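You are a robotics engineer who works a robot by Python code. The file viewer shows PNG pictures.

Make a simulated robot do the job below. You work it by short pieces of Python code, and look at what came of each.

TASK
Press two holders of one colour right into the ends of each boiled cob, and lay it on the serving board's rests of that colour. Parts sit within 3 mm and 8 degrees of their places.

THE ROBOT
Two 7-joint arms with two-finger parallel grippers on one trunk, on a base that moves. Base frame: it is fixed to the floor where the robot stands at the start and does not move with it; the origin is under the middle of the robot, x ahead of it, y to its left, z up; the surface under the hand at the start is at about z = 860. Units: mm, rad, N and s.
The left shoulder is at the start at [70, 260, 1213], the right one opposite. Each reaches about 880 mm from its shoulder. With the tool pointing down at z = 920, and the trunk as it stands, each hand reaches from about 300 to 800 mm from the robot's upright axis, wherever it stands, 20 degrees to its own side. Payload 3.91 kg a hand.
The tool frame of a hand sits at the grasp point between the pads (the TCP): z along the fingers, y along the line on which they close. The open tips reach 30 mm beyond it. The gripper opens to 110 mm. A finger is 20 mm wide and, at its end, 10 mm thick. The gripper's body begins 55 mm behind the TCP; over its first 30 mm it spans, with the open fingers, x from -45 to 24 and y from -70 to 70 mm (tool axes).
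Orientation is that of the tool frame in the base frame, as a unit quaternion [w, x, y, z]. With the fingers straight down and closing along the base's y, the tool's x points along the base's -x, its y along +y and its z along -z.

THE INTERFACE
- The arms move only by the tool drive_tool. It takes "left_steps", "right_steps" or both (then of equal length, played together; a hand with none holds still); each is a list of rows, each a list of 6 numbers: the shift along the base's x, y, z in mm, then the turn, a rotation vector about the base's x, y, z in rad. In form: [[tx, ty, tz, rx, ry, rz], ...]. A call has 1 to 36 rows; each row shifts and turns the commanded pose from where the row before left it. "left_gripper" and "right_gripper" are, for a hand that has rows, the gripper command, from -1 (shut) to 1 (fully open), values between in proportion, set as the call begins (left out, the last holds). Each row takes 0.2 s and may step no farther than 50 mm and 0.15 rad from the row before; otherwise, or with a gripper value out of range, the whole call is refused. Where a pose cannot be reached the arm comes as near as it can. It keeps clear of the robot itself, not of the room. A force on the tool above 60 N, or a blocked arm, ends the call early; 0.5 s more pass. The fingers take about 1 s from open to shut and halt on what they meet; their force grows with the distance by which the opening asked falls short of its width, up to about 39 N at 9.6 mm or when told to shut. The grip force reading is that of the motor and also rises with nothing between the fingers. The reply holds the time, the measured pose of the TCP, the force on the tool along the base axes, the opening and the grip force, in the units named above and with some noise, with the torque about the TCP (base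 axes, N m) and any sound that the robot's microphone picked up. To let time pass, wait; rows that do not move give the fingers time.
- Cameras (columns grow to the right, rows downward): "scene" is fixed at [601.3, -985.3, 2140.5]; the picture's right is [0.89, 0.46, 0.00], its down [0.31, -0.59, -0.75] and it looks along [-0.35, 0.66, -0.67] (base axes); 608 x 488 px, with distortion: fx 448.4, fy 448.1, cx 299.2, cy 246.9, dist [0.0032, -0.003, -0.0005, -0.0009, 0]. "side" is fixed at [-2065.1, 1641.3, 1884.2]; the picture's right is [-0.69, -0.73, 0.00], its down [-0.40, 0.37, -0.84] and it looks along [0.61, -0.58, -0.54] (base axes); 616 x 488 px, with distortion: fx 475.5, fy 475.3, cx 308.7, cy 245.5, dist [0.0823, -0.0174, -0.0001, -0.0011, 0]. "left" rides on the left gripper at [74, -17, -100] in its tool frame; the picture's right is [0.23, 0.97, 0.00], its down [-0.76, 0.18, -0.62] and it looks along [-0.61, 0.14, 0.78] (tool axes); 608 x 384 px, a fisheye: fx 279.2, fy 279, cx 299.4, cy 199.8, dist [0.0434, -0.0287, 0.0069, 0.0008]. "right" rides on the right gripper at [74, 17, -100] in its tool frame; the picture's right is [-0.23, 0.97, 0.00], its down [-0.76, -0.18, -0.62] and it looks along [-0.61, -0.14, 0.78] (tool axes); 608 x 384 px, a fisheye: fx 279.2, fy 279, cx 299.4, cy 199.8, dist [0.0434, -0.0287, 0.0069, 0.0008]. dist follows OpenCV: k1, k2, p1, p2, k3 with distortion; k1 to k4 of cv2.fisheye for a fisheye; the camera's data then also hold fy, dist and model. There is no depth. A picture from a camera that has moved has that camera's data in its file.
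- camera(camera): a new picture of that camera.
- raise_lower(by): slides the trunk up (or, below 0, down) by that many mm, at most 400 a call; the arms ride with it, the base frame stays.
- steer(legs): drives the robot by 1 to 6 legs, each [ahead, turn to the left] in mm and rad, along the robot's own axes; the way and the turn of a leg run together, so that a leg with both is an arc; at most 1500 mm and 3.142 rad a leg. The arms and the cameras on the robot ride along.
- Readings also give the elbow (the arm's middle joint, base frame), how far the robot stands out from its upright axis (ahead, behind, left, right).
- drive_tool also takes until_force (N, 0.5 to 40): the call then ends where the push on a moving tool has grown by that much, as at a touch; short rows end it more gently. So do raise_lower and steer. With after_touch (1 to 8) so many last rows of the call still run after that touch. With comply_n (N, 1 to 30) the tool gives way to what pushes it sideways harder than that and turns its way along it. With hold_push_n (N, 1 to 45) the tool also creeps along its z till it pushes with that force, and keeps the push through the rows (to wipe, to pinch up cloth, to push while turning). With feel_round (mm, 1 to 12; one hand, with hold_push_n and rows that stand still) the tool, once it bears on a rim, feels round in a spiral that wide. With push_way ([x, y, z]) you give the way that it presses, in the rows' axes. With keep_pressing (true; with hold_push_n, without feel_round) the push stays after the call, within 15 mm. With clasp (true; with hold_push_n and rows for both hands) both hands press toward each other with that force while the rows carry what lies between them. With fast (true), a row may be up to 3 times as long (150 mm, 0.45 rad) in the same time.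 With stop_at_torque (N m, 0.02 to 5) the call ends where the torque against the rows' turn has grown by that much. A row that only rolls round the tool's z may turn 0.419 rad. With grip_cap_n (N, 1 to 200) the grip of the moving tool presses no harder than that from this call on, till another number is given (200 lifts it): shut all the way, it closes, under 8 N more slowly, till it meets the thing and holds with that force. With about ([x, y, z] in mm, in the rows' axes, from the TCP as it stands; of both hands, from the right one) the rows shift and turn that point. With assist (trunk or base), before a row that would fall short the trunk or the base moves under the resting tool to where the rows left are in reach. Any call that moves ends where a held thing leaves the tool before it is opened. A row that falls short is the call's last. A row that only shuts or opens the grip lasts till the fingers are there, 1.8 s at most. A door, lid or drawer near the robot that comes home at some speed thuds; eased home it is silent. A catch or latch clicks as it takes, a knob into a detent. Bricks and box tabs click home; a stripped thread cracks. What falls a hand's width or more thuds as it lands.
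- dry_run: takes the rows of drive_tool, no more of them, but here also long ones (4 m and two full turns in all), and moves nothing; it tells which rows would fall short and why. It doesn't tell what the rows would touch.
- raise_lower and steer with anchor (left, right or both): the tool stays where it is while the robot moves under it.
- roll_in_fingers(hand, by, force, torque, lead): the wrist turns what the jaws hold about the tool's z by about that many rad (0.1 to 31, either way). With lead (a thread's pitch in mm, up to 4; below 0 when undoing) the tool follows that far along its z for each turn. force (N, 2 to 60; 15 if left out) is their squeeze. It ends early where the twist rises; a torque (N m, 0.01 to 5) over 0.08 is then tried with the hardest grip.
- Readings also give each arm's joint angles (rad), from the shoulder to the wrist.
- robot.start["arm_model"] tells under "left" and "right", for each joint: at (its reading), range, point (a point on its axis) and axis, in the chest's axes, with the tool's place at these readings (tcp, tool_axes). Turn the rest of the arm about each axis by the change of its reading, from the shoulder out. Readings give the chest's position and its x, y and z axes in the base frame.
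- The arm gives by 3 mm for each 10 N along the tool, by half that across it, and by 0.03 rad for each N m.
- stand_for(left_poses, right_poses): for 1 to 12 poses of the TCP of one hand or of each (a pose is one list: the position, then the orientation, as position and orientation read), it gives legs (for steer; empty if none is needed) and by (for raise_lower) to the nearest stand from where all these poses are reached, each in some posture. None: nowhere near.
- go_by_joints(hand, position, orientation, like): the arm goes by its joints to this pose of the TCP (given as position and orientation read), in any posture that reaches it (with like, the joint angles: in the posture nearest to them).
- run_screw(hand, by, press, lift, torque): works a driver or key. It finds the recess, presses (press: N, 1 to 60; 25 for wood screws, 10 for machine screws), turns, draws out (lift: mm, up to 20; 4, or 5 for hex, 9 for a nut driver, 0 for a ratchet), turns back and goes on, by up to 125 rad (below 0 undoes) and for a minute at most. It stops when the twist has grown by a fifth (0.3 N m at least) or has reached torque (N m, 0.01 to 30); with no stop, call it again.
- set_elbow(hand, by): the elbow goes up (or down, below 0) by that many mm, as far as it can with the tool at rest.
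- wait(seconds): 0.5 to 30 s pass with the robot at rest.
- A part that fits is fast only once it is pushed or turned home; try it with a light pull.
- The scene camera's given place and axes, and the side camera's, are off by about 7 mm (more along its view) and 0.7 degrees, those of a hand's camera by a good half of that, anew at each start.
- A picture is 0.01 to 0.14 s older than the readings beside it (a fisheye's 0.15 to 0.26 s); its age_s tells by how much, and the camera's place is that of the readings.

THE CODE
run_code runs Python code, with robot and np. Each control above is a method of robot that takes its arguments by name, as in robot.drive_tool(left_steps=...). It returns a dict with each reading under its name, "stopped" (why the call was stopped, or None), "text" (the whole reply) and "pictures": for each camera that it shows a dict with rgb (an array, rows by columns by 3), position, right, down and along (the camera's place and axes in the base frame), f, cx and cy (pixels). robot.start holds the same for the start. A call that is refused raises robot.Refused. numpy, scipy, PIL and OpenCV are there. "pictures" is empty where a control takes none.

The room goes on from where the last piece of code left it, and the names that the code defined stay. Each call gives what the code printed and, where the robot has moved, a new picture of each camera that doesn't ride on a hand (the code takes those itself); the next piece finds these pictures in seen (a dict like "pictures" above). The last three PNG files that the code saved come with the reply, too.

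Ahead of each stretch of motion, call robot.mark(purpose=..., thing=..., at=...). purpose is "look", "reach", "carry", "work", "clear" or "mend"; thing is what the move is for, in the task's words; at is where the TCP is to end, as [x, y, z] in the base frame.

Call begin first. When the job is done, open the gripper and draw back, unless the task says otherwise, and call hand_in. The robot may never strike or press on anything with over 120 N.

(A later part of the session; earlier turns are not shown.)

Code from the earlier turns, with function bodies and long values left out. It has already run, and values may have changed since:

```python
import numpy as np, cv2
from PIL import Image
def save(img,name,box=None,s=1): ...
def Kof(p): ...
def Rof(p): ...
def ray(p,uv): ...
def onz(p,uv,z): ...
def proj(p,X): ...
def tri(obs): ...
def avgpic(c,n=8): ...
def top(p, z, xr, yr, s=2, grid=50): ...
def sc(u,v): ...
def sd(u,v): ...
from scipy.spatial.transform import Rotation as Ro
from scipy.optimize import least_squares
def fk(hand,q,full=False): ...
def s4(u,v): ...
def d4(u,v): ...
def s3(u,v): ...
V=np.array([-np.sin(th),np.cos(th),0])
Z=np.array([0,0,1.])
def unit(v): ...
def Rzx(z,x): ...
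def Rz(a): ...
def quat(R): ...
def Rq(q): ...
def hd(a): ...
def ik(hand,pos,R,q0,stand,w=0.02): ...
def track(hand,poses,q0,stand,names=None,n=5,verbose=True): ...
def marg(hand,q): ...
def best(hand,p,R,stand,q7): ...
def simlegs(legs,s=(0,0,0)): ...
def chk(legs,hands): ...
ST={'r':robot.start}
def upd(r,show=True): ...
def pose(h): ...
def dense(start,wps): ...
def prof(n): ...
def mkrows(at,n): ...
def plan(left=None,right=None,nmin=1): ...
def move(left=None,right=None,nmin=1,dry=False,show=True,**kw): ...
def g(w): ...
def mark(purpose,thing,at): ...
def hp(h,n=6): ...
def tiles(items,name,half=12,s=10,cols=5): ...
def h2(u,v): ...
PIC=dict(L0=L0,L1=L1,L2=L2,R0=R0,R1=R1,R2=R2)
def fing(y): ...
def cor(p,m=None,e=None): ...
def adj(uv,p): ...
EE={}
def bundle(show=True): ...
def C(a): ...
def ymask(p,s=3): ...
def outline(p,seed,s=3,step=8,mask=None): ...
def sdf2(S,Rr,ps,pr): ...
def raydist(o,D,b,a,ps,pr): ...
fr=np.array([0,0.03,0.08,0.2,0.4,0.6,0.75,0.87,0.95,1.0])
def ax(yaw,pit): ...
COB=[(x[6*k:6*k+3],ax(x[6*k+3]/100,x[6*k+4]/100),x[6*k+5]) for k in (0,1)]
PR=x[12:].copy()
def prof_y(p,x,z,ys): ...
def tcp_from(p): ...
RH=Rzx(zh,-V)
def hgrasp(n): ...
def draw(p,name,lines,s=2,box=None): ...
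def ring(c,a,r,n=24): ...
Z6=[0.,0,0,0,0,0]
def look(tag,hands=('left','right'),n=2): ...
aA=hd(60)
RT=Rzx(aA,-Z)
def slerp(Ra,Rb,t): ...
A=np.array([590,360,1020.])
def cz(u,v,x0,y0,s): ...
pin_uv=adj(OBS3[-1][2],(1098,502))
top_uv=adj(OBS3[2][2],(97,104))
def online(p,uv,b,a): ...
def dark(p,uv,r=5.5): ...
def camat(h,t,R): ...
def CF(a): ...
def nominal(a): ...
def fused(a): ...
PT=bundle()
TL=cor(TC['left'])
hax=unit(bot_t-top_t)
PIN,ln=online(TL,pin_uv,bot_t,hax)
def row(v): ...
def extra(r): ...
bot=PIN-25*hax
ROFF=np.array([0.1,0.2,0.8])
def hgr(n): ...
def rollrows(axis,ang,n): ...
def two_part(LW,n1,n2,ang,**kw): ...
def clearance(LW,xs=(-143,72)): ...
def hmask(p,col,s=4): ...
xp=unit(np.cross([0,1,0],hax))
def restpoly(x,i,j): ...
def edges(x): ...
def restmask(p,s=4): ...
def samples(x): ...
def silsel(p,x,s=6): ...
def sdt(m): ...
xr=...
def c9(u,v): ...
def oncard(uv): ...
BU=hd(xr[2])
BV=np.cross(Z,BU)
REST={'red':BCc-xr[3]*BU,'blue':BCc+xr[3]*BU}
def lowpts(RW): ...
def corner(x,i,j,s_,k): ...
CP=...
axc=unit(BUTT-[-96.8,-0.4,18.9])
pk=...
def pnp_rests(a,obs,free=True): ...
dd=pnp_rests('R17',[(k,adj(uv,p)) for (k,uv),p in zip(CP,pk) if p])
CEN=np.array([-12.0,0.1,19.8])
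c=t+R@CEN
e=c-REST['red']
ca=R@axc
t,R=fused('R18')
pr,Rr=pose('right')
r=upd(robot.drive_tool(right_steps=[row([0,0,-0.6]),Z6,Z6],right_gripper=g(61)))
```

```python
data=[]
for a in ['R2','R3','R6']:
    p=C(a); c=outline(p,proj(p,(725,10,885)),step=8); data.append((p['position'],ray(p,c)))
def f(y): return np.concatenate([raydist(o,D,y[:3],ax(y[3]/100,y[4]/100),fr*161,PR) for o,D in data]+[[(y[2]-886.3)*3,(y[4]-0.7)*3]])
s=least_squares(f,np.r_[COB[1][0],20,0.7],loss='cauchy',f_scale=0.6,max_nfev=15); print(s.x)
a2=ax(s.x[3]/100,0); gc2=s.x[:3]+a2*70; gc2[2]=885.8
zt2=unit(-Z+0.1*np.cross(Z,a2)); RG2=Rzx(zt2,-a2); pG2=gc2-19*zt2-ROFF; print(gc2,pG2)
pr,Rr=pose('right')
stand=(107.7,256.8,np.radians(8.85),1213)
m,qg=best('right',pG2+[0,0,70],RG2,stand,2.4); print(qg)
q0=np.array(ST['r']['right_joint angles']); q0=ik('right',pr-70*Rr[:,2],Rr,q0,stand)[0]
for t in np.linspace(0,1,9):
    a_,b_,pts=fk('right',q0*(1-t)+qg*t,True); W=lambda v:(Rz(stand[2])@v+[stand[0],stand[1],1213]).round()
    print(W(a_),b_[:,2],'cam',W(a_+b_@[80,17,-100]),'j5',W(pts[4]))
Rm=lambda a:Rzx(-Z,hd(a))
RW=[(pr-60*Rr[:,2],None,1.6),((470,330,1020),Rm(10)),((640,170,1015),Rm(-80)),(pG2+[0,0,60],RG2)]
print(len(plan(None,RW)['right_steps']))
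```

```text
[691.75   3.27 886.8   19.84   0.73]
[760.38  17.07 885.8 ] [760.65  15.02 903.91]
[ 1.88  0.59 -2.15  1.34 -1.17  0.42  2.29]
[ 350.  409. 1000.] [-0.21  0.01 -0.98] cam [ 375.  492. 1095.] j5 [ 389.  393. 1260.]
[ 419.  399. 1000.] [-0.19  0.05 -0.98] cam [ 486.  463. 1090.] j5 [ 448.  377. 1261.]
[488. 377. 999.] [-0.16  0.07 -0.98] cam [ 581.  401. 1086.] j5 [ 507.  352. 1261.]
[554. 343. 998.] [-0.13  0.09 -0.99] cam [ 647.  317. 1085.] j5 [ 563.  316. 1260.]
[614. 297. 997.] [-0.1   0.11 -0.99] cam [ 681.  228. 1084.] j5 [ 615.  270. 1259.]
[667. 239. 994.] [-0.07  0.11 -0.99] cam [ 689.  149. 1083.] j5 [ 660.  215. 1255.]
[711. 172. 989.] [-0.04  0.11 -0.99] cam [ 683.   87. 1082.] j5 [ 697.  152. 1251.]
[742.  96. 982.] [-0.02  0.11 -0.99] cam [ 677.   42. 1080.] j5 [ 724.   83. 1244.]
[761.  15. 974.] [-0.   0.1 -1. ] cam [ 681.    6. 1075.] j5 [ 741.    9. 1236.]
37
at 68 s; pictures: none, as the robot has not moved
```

```python
move(right=[(pr-72*Rr[:,2],None)],nmin=3,show=False)
mark('reach','boiled cob',pG2)
r=upd(robot.go_by_joints(hand='right',position=[float(v) for v in pG2-70*zt2],orientation=[float(v) for v in quat(RG2)],like=[float(v) for v in qg])); extra(r)
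look('20',n=1); nominal('R20'); nominal('L20')
p=C('R20'); c=outline(p,proj(p,gc2),step=8); data=[(p['position'],ray(p,c))]
s2=least_squares(f,s.x,loss='cauchy',f_scale=0.6,max_nfev=15); print(s.x,s2.x)
draw(p,'a.png',[np.array([gc2+a2*k+np.cross(Z,a2)*y for k in range(-70,95,5) for y in (-22.3,0,22.3)])],2)
draw(C('L20'),'b.png',[edges(xr),np.vstack([ring(REST['red']-2.5*Z+BV*k,BV,r_) for k,r_ in [(-130,6.5),(-84,8),(84,8),(130,6.5)]])],6,(445,65,605,220));
```

```text
t 72.8 stopped: None
left [ 699.7  433.8 1125. ] z [-0.022, 0.166, -0.986] x [0.145, -0.975, -0.168] F [0.0, 0.9, -0.1] T [-0.03, 0.01, -0.01] w 36.4 0.0 
    q [ 2.2  -0.2  -2.44  1.07 -1.18  0.93 -2.03] elb [460.3, 476.7, 1410.2]
right [762.5   8.1 973.5] z [-0.018, 0.097, -0.995] x [-0.98, -0.197, -0.002] F [0.0, 1.0, -0.9] T [-0.03, 0.02, 0.01] w 60.9 0.1 
    q [ 1.86  0.61 -2.09  1.32 -1.22  0.39  2.24] elb [562.0, -132.4, 1289.6]
['t: 72.8']
left reading [ 699.7  433.8 1124.9] from cam [ 700.47  435.17 1126.89] F [-0.1  0.1  0.1] T [0.02, -0.04, -0.03] w 36.4 spread [0. 0. 0.] [0. 0. 0.]
right reading [762.6   7.7 973.1] from cam [763.02   8.9  973.27] F [-0.4  0.7  0. ] T [0.02, -0.02, -0.02] w 60.9 spread [0. 0. 0.] [0. 0. 0.]
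[691.75   3.27 886.8   19.84   0.73] [690.83   4.01 888.08  19.24   0.67]
at 73 s; pictures: scene, side, a.png, b.png
```

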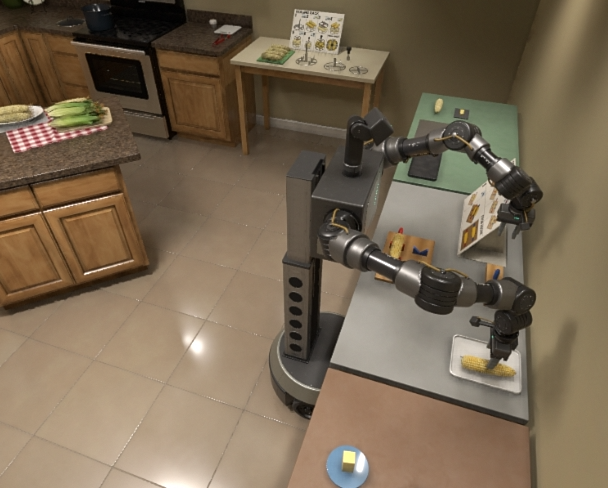

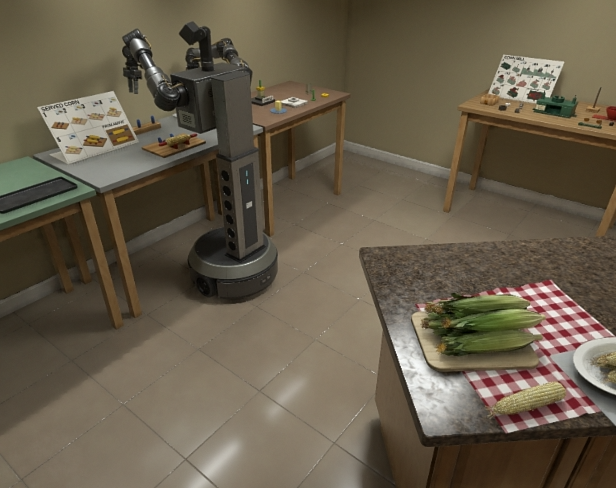

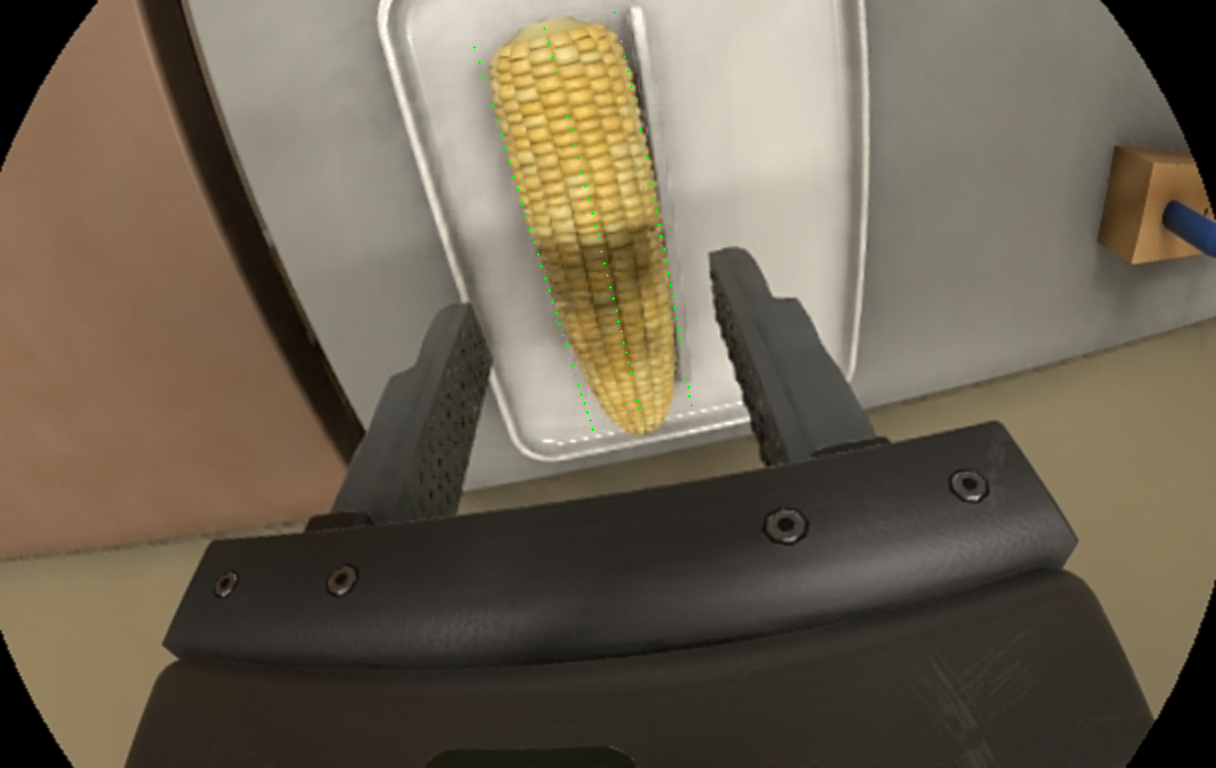

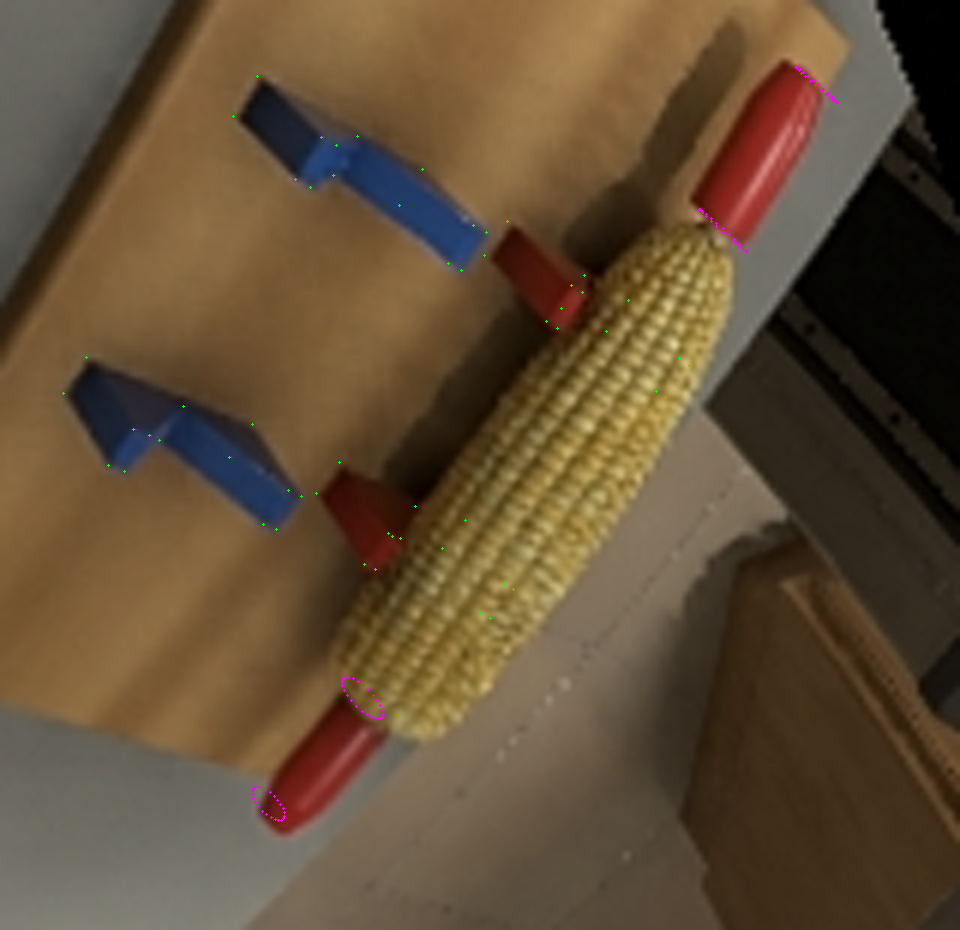

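```python
pH=hgr('h3')-[0,0,1.0]
for tilt in [0.17,0.08,0.0]:
    z_=unit(-Z+tilt*V); R_=Rzx(z_,-V); p_=PT['h1']-24.6*Z-17*z_-ROFF
    print(tilt,end=' '); move(left=[(p_+[0,0,60],R_),(p_,None,2)],dry=True,nmin=8)
pG2=pG2+[-0.3,0.4,-0.4]
mark('reach','boiled cob and blue holder',pG2)
move(left=[(pH+[0,0,60],RH),(pH,None,1.8)],right=[(pG2,RG2)],nmin=8)
look('21',n=1); nominal('R21')
t,R=fused('L21')
draw(C('L21'),'a.png',[np.vstack([ring(PT[n],Z,6.5) for n in ['h3','h1']]),np.array([t+17*R[:,2]+Z*k for k in range(-22,25,2)])],3,(150,0,450,300));
t,R=fused('R21')
draw(C('R21'),'b.png',[np.array([t+R@[k,y,19] for k in range(-70,70,5) for y in (-22.3,0,22.3)])],2);
```

```text
0.17 rows 9 left hand would fall short: row 3, 4, 5 (row 3: the arm would meet the robot's body; short by 4.0 mm and 0.0 rad; the last pose is in reach with the trunk moved by 100.0 mm; with assist the robot looks for a place from which the rows are in reach)
0.08 rows 9 every row is in reach
0.0 rows 9 every row is in reach
t 75.1 stopped: None
left [721.5 433.1 928.1] z [-0.022, 0.166, -0.986] x [0.145, -0.975, -0.168] F [0.4, -0.8, 0.0] T [-0.01, -0.01, 0.0] w 36.4 0.0 
    q [ 1.76 -0.18 -2.34  0.91 -1.18  0.55 -2.04] elb [512.1, 490.4, 1261.7]
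right [760.2  16.3 903.3] z [-0.02, 0.098, -0.995] x [-0.981, -0.195, 0.0] F [-0.6, -0.2, -0.2] T [0.01, 0.02, 0.01] w 60.9 0.1 
    q [ 1.72  0.59 -2.08  1.29 -1.12  0.31  2.25] elb [570.7, -125.3, 1243.6]
left reading [721.6 433.2 928.4] from cam [721.11 433.79 929.79] F [-0.2 -0.2 -0.2] T [-0.01, -0.01, -0.02] w 36.4 spread [0. 0. 0.] [0. 0. 0.]
right reading [760.2  16.4 903.6] from cam [759.46  17.26 904.55] F [0.9 0.4 0. ] T [-0.03, -0.03, -0.02] w 60.9 spread [0. 0. 0.] [0. 0. 0.]
at 76 s; pictures: scene, side, a.png, b.png
```

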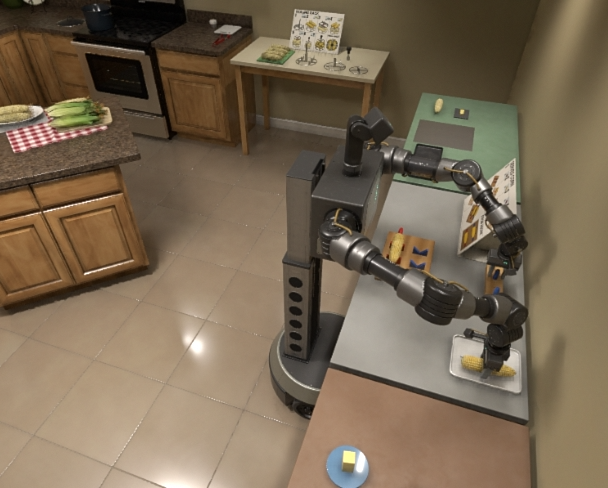

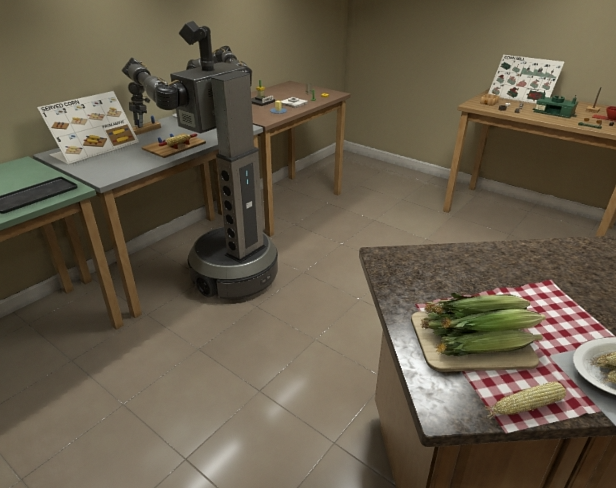

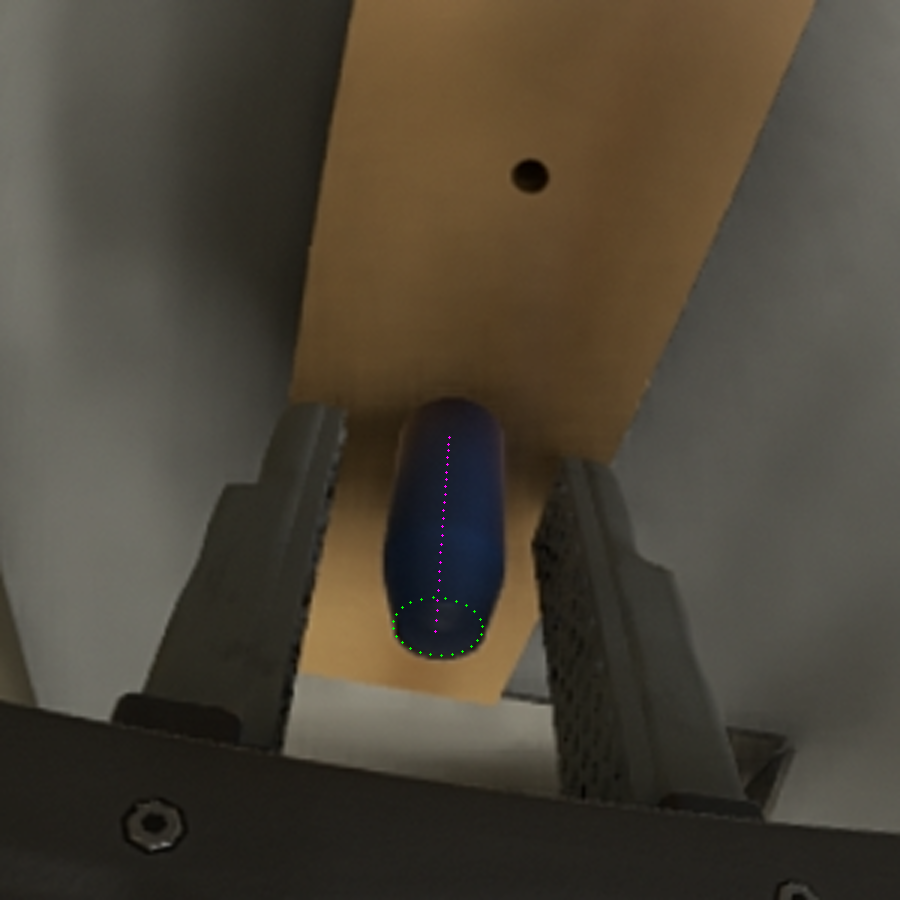

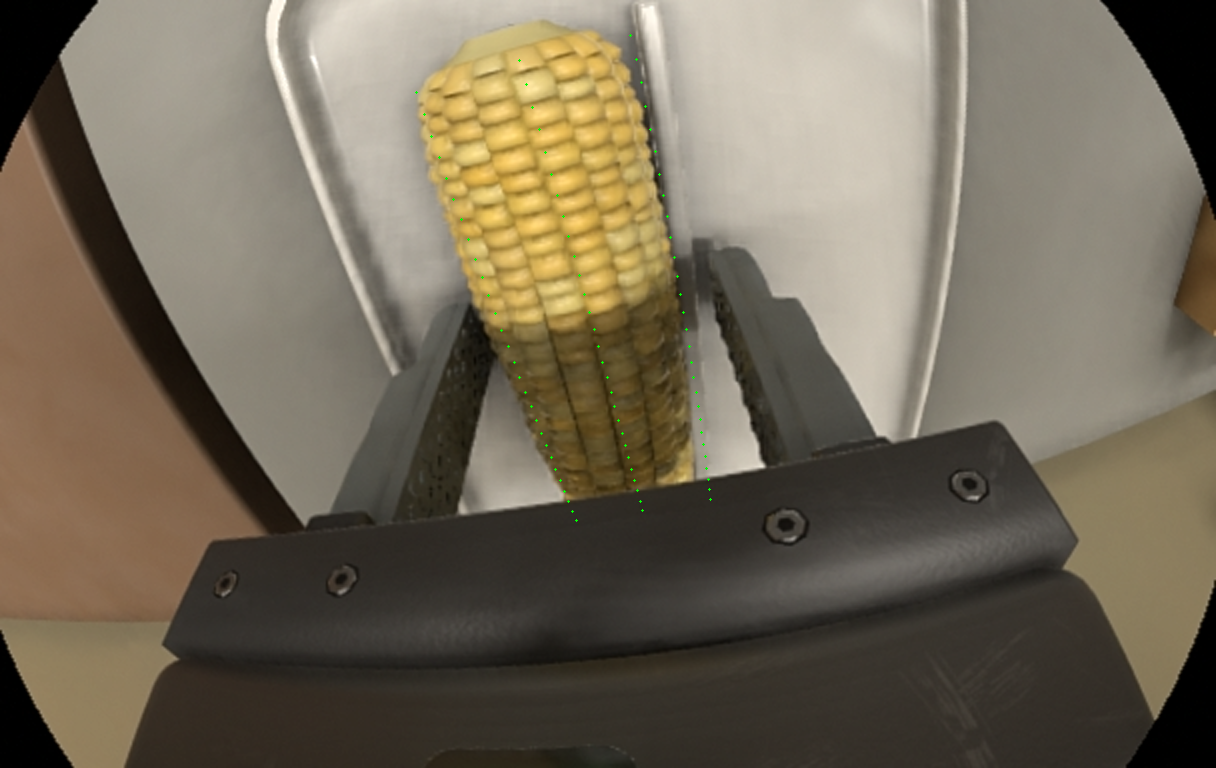

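```python
pr,Rr=pose('right')
r=upd(robot.drive_tool(left_steps=[row([-0.5,0,-0.6]),Z6,Z6,Z6],right_steps=[row(-1.3*Rr[:,1]),Z6,Z6,Z6],left_gripper=-1,right_gripper=-1))
assert 15<r['left_grip_width']<19 and 39<r['right_grip_width']<46 and r['right_grasp_force']>30
pl,Rl=pose('left'); pr,Rr=pose('right'); G2=(pr.copy(),Rr.copy())
pT=A+[0,0,97+11]-RH@PIN
LW=[(pl+[0,0,36],None,4),((712,436,1070),None),((665,405,1195),RH,1.3),(pT+[25,18,8],None,2.5),(pT,None,4)]
RW=[(pr+[0,0,45],None,3),((705,110,1020),slerp(Rr,RT,0.3),1.2),(A-19*aA,RT),(A-19*aA+[0,0,0.001],None,2500)]
a=plan(LW,RW); p1=pl.copy(); p2=pr.copy(); R2_=Rr.copy(); ok=True
for u,v in zip(a['left_steps'],a['right_steps']):
    p1+=u[:3]; p2+=v[:3]; R2_=Ro.from_rotvec(v[3:]).as_matrix()@R2_; tip=p2+R2_@[-97,0,20]
    d=[np.linalg.norm(tip-p1-Rl@q) for q in (PIN,[0,0,10],[74,-17,-100],[24,70,-55])]
    dz=(p1+Rl@PIN-tip)[2]
    print(p1.round(),tip.round(),round(min(d)),round(dz)); ok&=(min(d)>60 or dz>9)
assert ok
mark('carry','boiled cob and blue holder',A-19*aA)
move(left=LW,right=RW)
look('22',n=1); nominal('R22')
tl,Rl=fused('L22')
draw(C('L22'),'a.png',[np.array([tl+Rl@PIN-Z*k for k in (0,4,8,12)])],8,(250,60,350,160));
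tiles([(PIC['L8'],pin_uv,'L8 pin'),(PIC['L22'],pin_uv,'L22 pin'),(PIC['L8'],top_uv,'L8 top'),(PIC['L22'],top_uv,'L22 top')],'b.png',half=20,s=10,cols=2)
save(np.hstack([PIC[a]['rgb'][:260,190:400] for a in ['R9','R22']]),'c.png',None,3)
```

```text
t 76.8 stopped: None
left [721.1 432.6 928. ] z [-0.022, 0.166, -0.986] x [0.145, -0.975, -0.168] F [0.1, 0.2, -0.3] T [0.02, 0.0, 0.05] w 17.6 39.1 
    q [ 1.76 -0.18 -2.33  0.91 -1.18  0.55 -2.04] elb [512.1, 490.4, 1261.7]
right [759.6  13.  904.4] z [-0.024, 0.1, -0.995] x [-0.98, -0.197, 0.004] F [-1.6, -0.3, 1.2] T [0.06, 0.02, 0.02] w 41.6 39.1 
    q [ 1.72  0.59 -2.08  1.28 -1.12  0.32  2.25] elb [569.8, -128.1, 1243.4]
[721. 433. 928.] [854.  34. 890.] 352 -23
[721. 433. 932.] [854.  34. 901.] 349 -31
[721. 433. 941.] [854.  34. 917.] 347 -38
[721. 433. 954.] [854.  36. 935.] 344 -43
[721. 433. 973.] [847.  53. 965.] 323 -55
[ 718.  434. 1012.] [833.  80. 997.] 298 -48
[ 714.  436. 1057.] [ 814.  113. 1025.] 274 -31
[ 708.  435. 1092.] [ 796.  143. 1044.] 252 -14
[ 700.  430. 1127.] [ 776.  172. 1056.] 237 9
[ 689.  422. 1161.] [ 752.  206. 1068.] 223 31
[ 677.  413. 1185.] [ 724.  242. 1079.] 186 44
[ 665.  405. 1195.] [ 696.  277. 1089.] 142 44
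[ 652.  397. 1196.] [ 668.  309. 1098.] 99 37
[ 637.  388. 1197.] [ 641.  336. 1105.] 63 30
[ 623.  380. 1198.] [ 618.  354. 1111.] 39 25
[ 613.  373. 1198.] [ 599.  362. 1115.] 28 21
[ 604.  367. 1197.] [ 590.  361. 1117.] 24 17
[ 596.  362. 1194.] [ 590.  361. 1117.] 16 15
[ 592.  358. 1191.] [ 590.  361. 1117.] 12 12
[ 591.  357. 1190.] [ 590.  361. 1117.] 11 11
t 81.1 stopped: None
left [ 589.9  359.3 1187.7] z [-0.025, 0.162, -0.986] x [0.137, -0.977, -0.164] F [0.2, 0.0, -0.2] T [-0.02, -0.03, -0.03] w 17.6 38.9 
    q [ 2.42 -0.14 -2.1   1.47 -1.25  0.89 -1.71] elb [402.9, 488.5, 1481.1]
right [ 580.7  344.1 1018.7] z [0.507, 0.862, 0.005] x [0.002, 0.005, -1.0] F [-1.0, 0.6, -2.6] T [-0.07, 0.04, 0.0] w 41.6 38.3 
    q [ 0.87  0.56 -1.56  2.2   0.5  -0.57  0.71] elb [496.8, -121.1, 994.7]
left reading [ 590.4  359.3 1187.9] from cam [ 589.02  360.2  1191.33] F [ 0.8 -0.2 -0.5] T [-0.01, -0.01, 0.01] w 17.6 spread [0. 0. 0.] [0. 0. 0.]
right reading [ 580.8  344.2 1018.7] from cam [ 580.98  343.94 1019.4 ] F [ 0.7 -0.2 -2.4] T [-0.02, 0.02, 0.02] w 41.6 spread [0. 0. 0.] [0. 0. 0.]
at 82 s; pictures: scene, side, a.png, b.png, c.png
```

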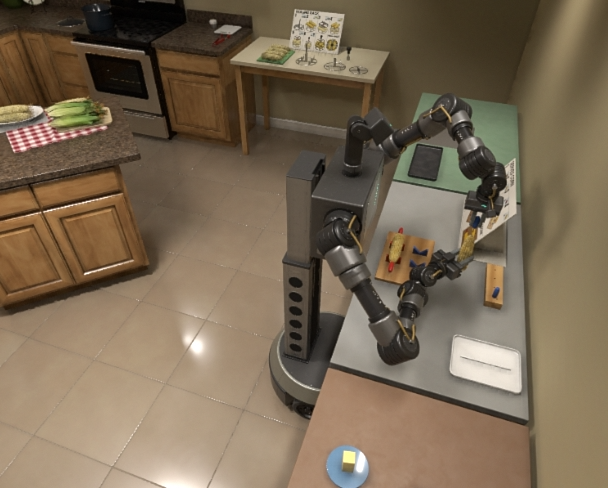

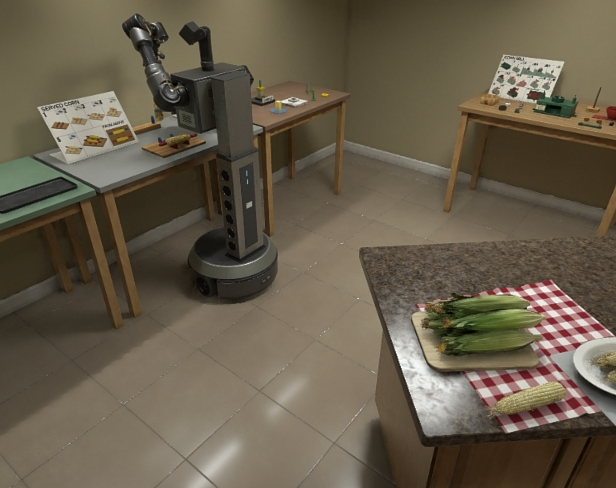

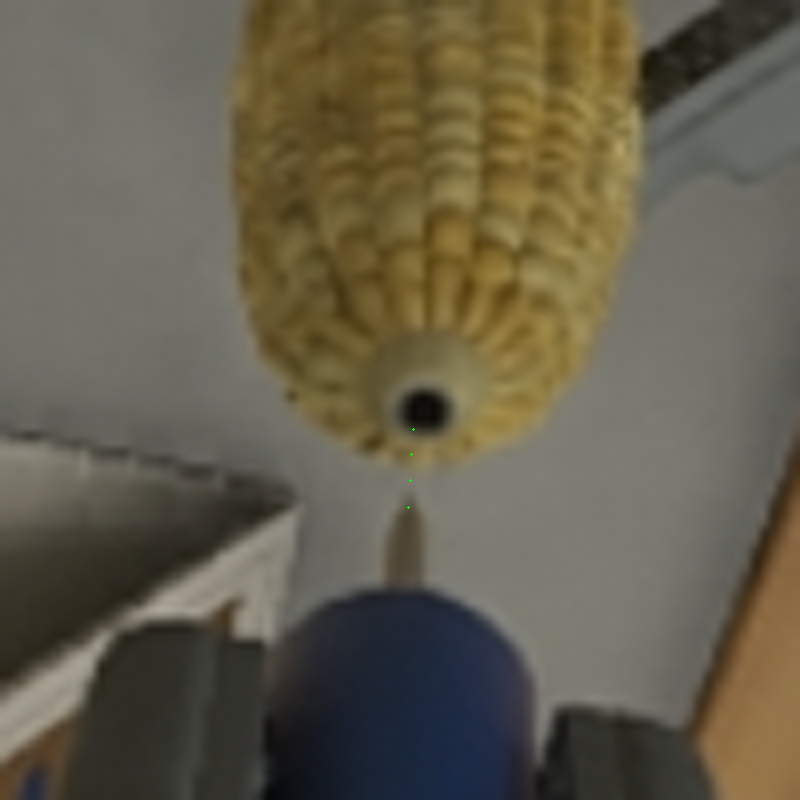

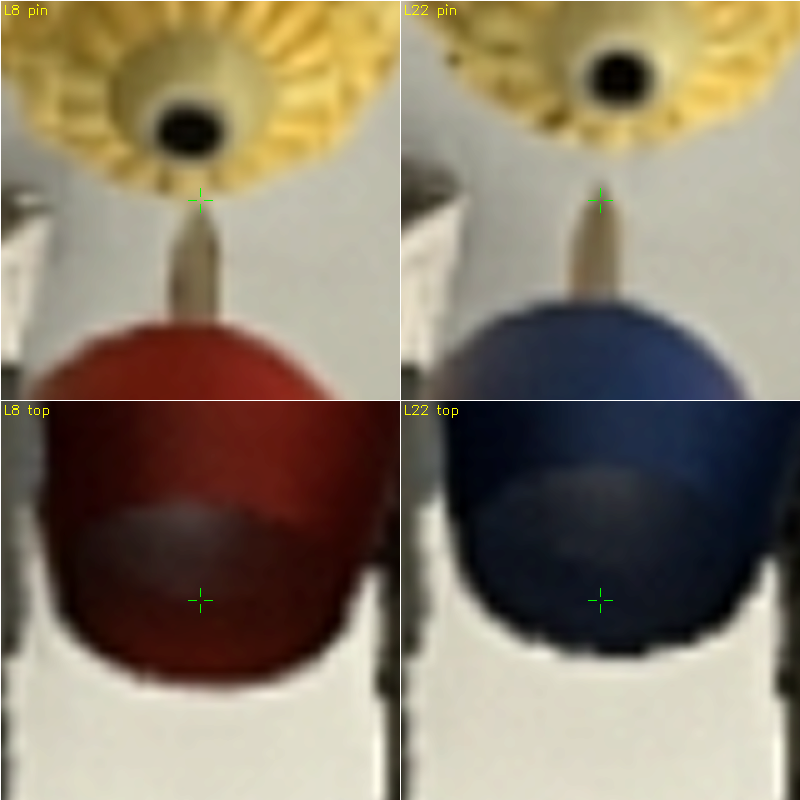

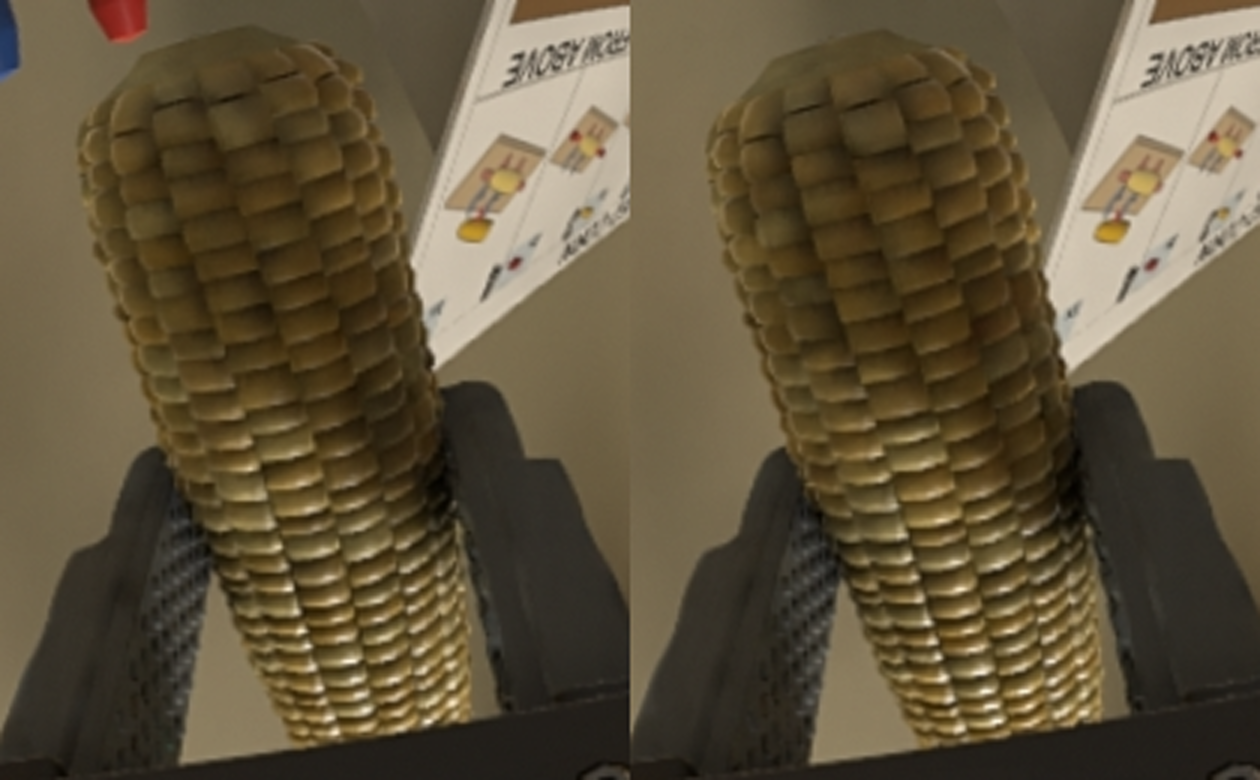

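```python
PIN3=PIN+1.45*hax+0.45*xp
uv22,rad=dark(PIC['L22'],cz(424,410,250,60,8))
t,R=fused('R22'); Hk=t+R@[-96.4,-0.2,19.0]; H=onz(C('L22'),uv22,Hk[2]); d=H-(tl+Rl@PIN3); print(Hk,H,d)
assert np.linalg.norm(d[:2])<4
mark('work','blue holder',pose('left')[0]+d-[0,0,25])
r=upd(robot.drive_tool(left_steps=[row([d[0]/2,d[1]/2,(d[2]+2.5)/2])]*2+[row([0,0,-2]),row([0,0,-2]),row([0,0,-1.5])],until_force=3))
look('23',hands=('left',),n=1)
save(np.hstack([PIC[a]['rgb'][85:155,265:335] for a in ['L9','L23']]),'a.png',None,8)
```

```text
[ 590.6   359.84 1116.01] [ 588.87  360.85 1116.01] [ -0.27  -1.39 -10.54]
t 83.2 stopped: None
left [ 590.6  357.3 1176.6] z [-0.028, 0.162, -0.986] x [0.136, -0.977, -0.164] F [-0.7, -0.6, 0.1] T [0.02, 0.0, 0.02] w 17.6 39.1 
    q [ 2.39 -0.13 -2.09  1.49 -1.24  0.86 -1.68] elb [410.8, 492.1, 1473.2]
right [ 580.8  344.2 1018.6] z [0.506, 0.863, 0.006] x [0.002, 0.006, -1.0] F [0.7, 0.3, -2.3] T [-0.04, 0.04, 0.0] w 41.6 39.1 
    q [ 0.87  0.56 -1.56  2.2   0.5  -0.57  0.71] elb [496.8, -121.1, 994.7]
left reading [ 590.5  357.3 1176.7] from cam [ 590.44  358.83 1175.95] F [-0.4  0.1  0.6] T [0.01, -0.01, -0.01] w 17.6 spread [0. 0. 0.] [0. 0. 0.]
at 84 s; pictures: scene, side, a.png
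```

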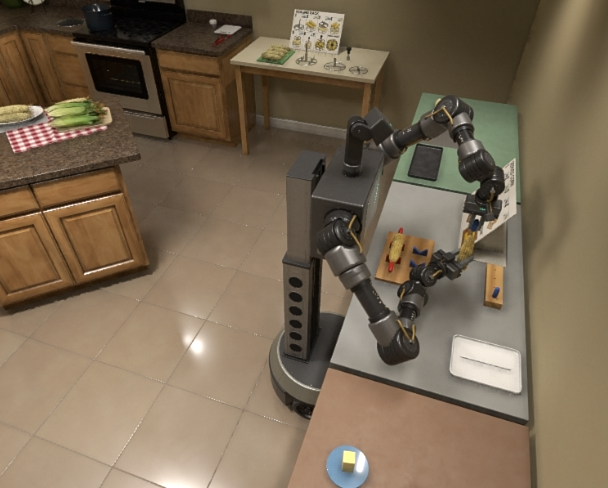

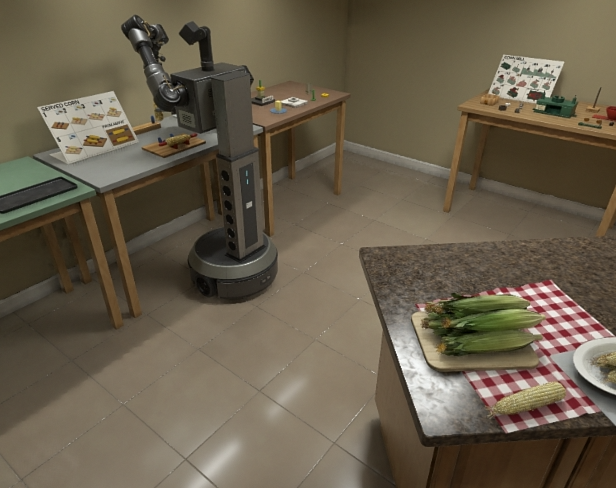

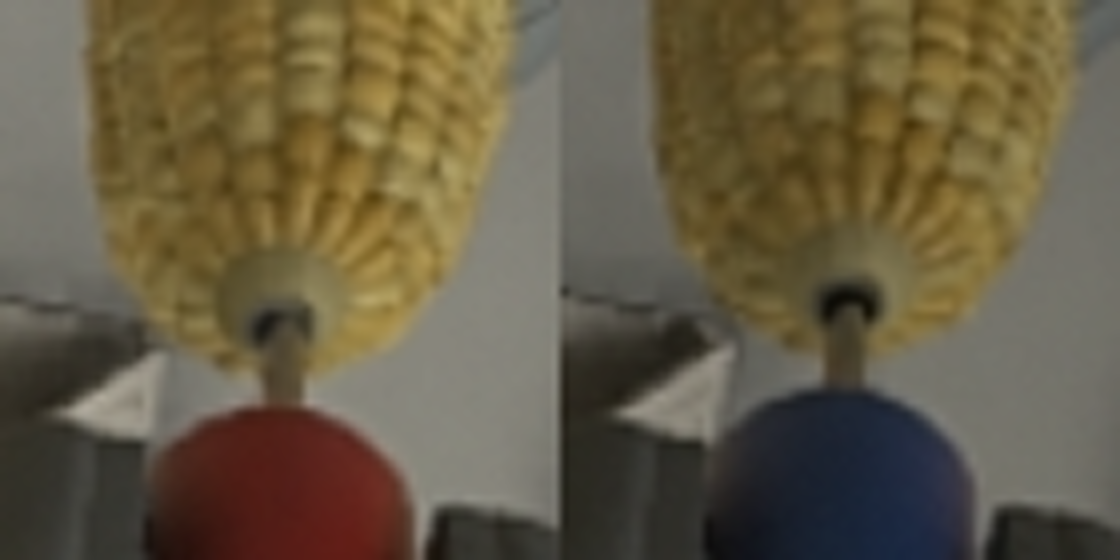

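```python
r=upd(robot.drive_tool(left_steps=[row([0,0,-2])]+[row([0,0,-3])]*7+[row([0,0,-2])]*4+[row([0,0,-1.25])]*2,until_force=22)); extra(r)
pa=hp('left',2)
if 'snap' in r['text'] and not r['stopped']:
    up=0.63*(r['left_ft_force'][2]+4.5)
    mark('work','blue holder',pose('left')[0]+[0,0,5])
    r=upd(robot.drive_tool(left_steps=[row([0,0,up*k]) for k in (0.35,0.3,0.2,0.15)]+[Z6]*3)); extra(r)
pb=hp('left',2)
Image.fromarray(np.hstack([draw(dict(TL,rgb=q['rgb']),None,[np.array([bot+hax*k for k in range(0,26,5)])],5,(260,80,340,230)) for q in [PIC['L11'],pa,pb]])).save('a.png')
```

```text
t 87.0 stopped: None
left [ 590.8  356.9 1147.6] z [-0.022, 0.166, -0.986] x [0.142, -0.975, -0.168] F [-0.2, 2.6, 18.4] T [0.17, 0.04, 0.02] w 17.6 39.0 
    q [ 2.34 -0.12 -2.08  1.53 -1.22  0.79 -1.63] elb [423.2, 492.1, 1459.2]
right [ 581.7  343.6 1015.8] z [0.507, 0.862, -0.002] x [-0.002, -0.001, -1.0] F [0.5, -1.9, -20.3] T [-0.16, 0.17, -0.02] w 41.6 38.7 
    q [ 0.87  0.56 -1.56  2.2   0.49 -0.57  0.71] elb [496.3, -120.2, 994.0]
['t: 87.0', "left joints allow a turn about the tool's z of: [1.571, -4.712]", 'heard: snap']
t 88.5 stopped: None
left [ 590.8  356.9 1153.9] z [-0.025, 0.162, -0.986] x [0.137, -0.977, -0.164] F [-0.4, 0.3, -4.6] T [0.08, -0.03, -0.01] w 17.6 39.3 
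    q [ 2.35 -0.12 -2.08  1.52 -1.22  0.8  -1.64] elb [419.2, 493.7, 1463.1]
right [ 581.5  345.3 1019.5] z [0.506, 0.862, 0.007] x [0.003, 0.006, -1.0] F [0.6, 0.0, 2.5] T [0.03, 0.03, -0.01] w 41.6 38.7 
    q [ 0.87  0.56 -1.56  2.2   0.5  -0.57  0.71] elb [501.0, -120.9, 994.5]
['t: 88.5', "left joints allow a turn about the tool's z of: [1.571, -4.712]"]
at 89 s; pictures: scene, side, a.png
```

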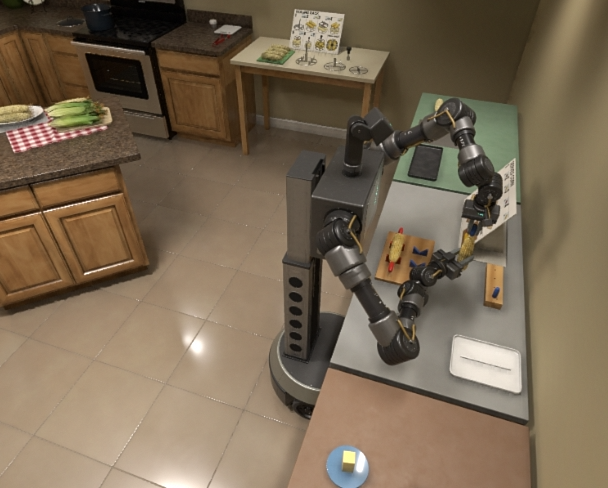

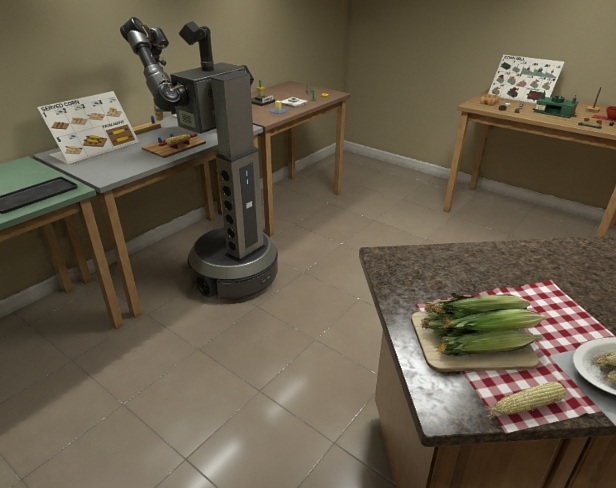

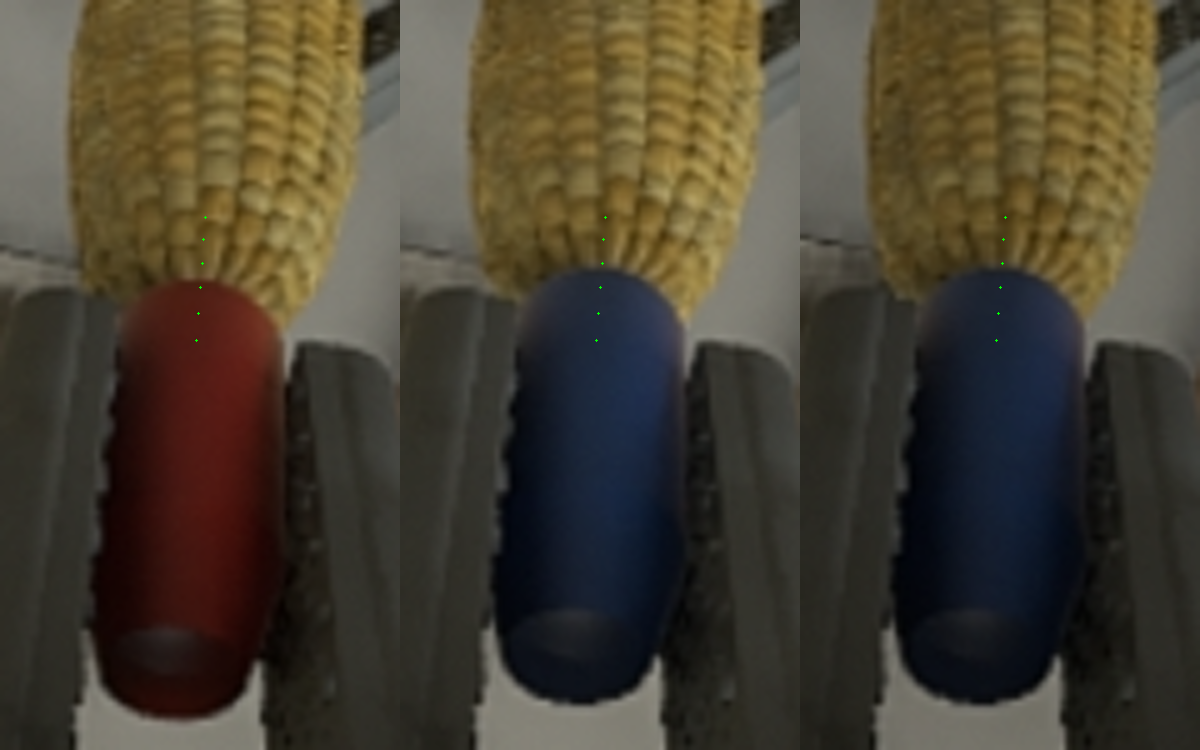

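```python
z1=unit(-Z+0.06*V); RH1=Rzx(z1,-V); pH=PT['h1']-25.6*Z-17*z1-ROFF+[-0.3,0,0]
mark('clear','blue holder',pose('left')[0]+42*V)
upd(robot.drive_tool(left_steps=[Z6],left_gripper=g(36)),False)
pl,Rl=pose('left'); pr,Rr=pose('right')
LW=[(pl+42*V,None,2.6),((690,415,1140),None,1.6),((728,375,1075),RH1,3.2),(pH+[0,0,55],None,1.8),(pH,None,2.5)]
at,_=dense((pl,Rl),LW); rows=mkrows(at,22); rr=[Z6]*6+rollrows(aA,-np.pi,12)+[Z6]*4
HP=np.array([[0,23,30],[0,-23,30],[0,28,0],[0,-28,0],[85,-17,-85]]+[[x,y,z] for x in (24,-10,-45) for y in (-70,-35,0,35,70) for z in (-55,-85,-120)]+[[0,0,-190],[0,0,-268]])
RPp=np.array([[x,0,20] for x in np.linspace(-143,72,15)]+[[x,y,-70] for x in (-30,10) for y in (-55,55)]+[[80,17,-100]])
def clear2(rows,rr,RPp=RPp,HP=HP):
    p1,R1_=pose('left'); p2,R2_=pose('right'); dm=[]
    for u,v in zip(rows,rr):
        p1=p1+u[:3]; R1_=Ro.from_rotvec(u[3:]).as_matrix()@R1_; p2=p2+v[:3]; R2_=Ro.from_rotvec(v[3:]).as_matrix()@R2_
        dm.append(round(np.linalg.norm((p2+RPp@R2_.T)[:,None]-(p1+HP@R1_.T),axis=2).min()))
    return dm
dm=clear2(rows,rr); t=robot.dry_run(left_steps=rows,right_steps=rr)['text']; print(dm,t)
if min(dm[7:])>55 and min(dm[3:])>36 and 'every row is in reach' in t:
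    mark('reach','blue holder',pH)
    r=upd(robot.drive_tool(left_steps=rows,right_steps=rr)); extra(r)
    look('24',hands=('left',),n=1)
    t,R=fused('L24')
    draw(C('L24'),'a.png',[np.vstack([ring(PT[n],Z,6.5) for n in ['h1']]),np.array([t+17*R[:,2]+Z*k for k in range(-22,25,2)])],3,(150,0,450,300));
```

```text
[24, 31, 43, 44, 41, 37, 54, 90, 127, 128, 114, 90, 73, 66, 46, 53, 63, 69, 69, 69, 69, 69] every row is in reach
at 90 s; pictures: scene, side
```

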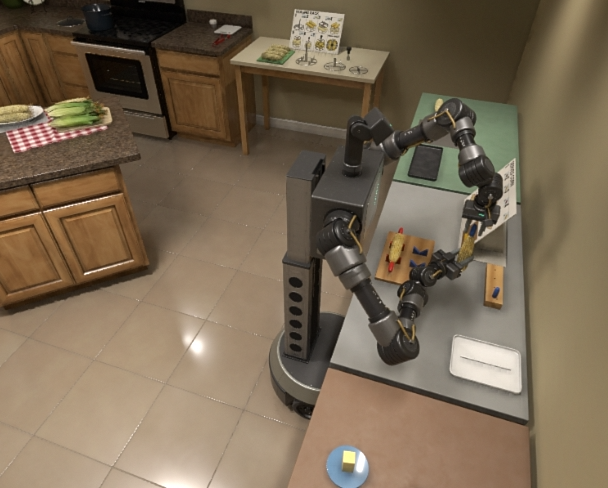

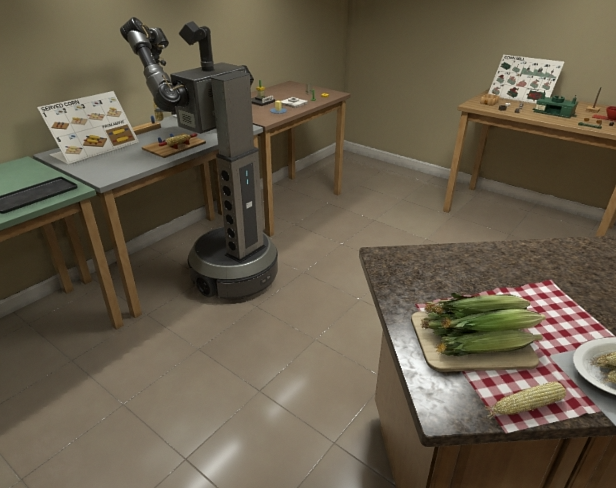

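```python
LW=[(pl+44*V,None,2.6),((690,422,1142),None,1.6),((728,385,1090),RH1,4.6),(pH+[0,0,55],None,1.6),(pH,None,2.4)]
at,_=dense((pl,Rl),LW); rows=mkrows(at,23); rr=[Z6]*6+rollrows(aA,-np.pi,11)+[Z6]*6
dm=clear2(rows,rr); t=robot.dry_run(left_steps=rows,right_steps=rr)['text']; print(dm,t)
if min(dm[7:])>55 and min(dm[3:])>36 and 'every row is in reach' in t:
    mark('reach','blue holder',pH)
    r=upd(robot.drive_tool(left_steps=rows,right_steps=rr)); extra(r)
    look('24',hands=('left',),n=1)
    t,R=fused('L24')
    draw(C('L24'),'a.png',[np.vstack([ring(PT[n],Z,6.5) for n in ['h1']]),np.array([t+17*R[:,2]+Z*k for k in range(-22,25,2)]),np.array([PT[n] for n in ['kNR','kFR','o2']])],3,(150,0,450,300));
```

```text
[24, 32, 43, 44, 43, 40, 58, 95, 133, 136, 125, 104, 88, 85, 76, 72, 71, 69, 69, 69, 69, 69, 69] every row is in reach
t 95.1 stopped: None
left [734.2 336.3 927.9] z [-0.009, 0.06, -0.998] x [0.148, -0.987, -0.061] F [-0.1, 0.8, -0.1] T [-0.03, -0.02, -0.01] w 36.4 0.1 
    q [ 1.76 -0.39 -2.51  0.74 -0.96  0.81 -1.85] elb [498.3, 419.1, 1249.9]
right [ 582.1  344.4 1019.4] z [0.5, 0.866, -0.002] x [0.001, 0.002, 1.0] F [0.0, 0.3, -1.9] T [0.01, 0.02, -0.02] w 41.6 38.9 
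    q [ 0.99  0.56 -1.71  2.2   0.6  -0.57 -2.39] elb [518.9, -118.1, 1021.4]
['t: 95.1', "left joints allow a turn about the tool's z of: [1.222, -5.061]", "right joints allow a turn about the tool's z of: [5.411, -0.524]"]
left reading [734.2 336.3 928.1] from cam [733.61 337.86 930.5 ] F [-0.1  0.4 -0.4] T [-0.01, -0.03, 0.01] w 36.4 spread [0. 0. 0.] [0. 0. 0.]
at 96 s; pictures: scene, side, a.png
```

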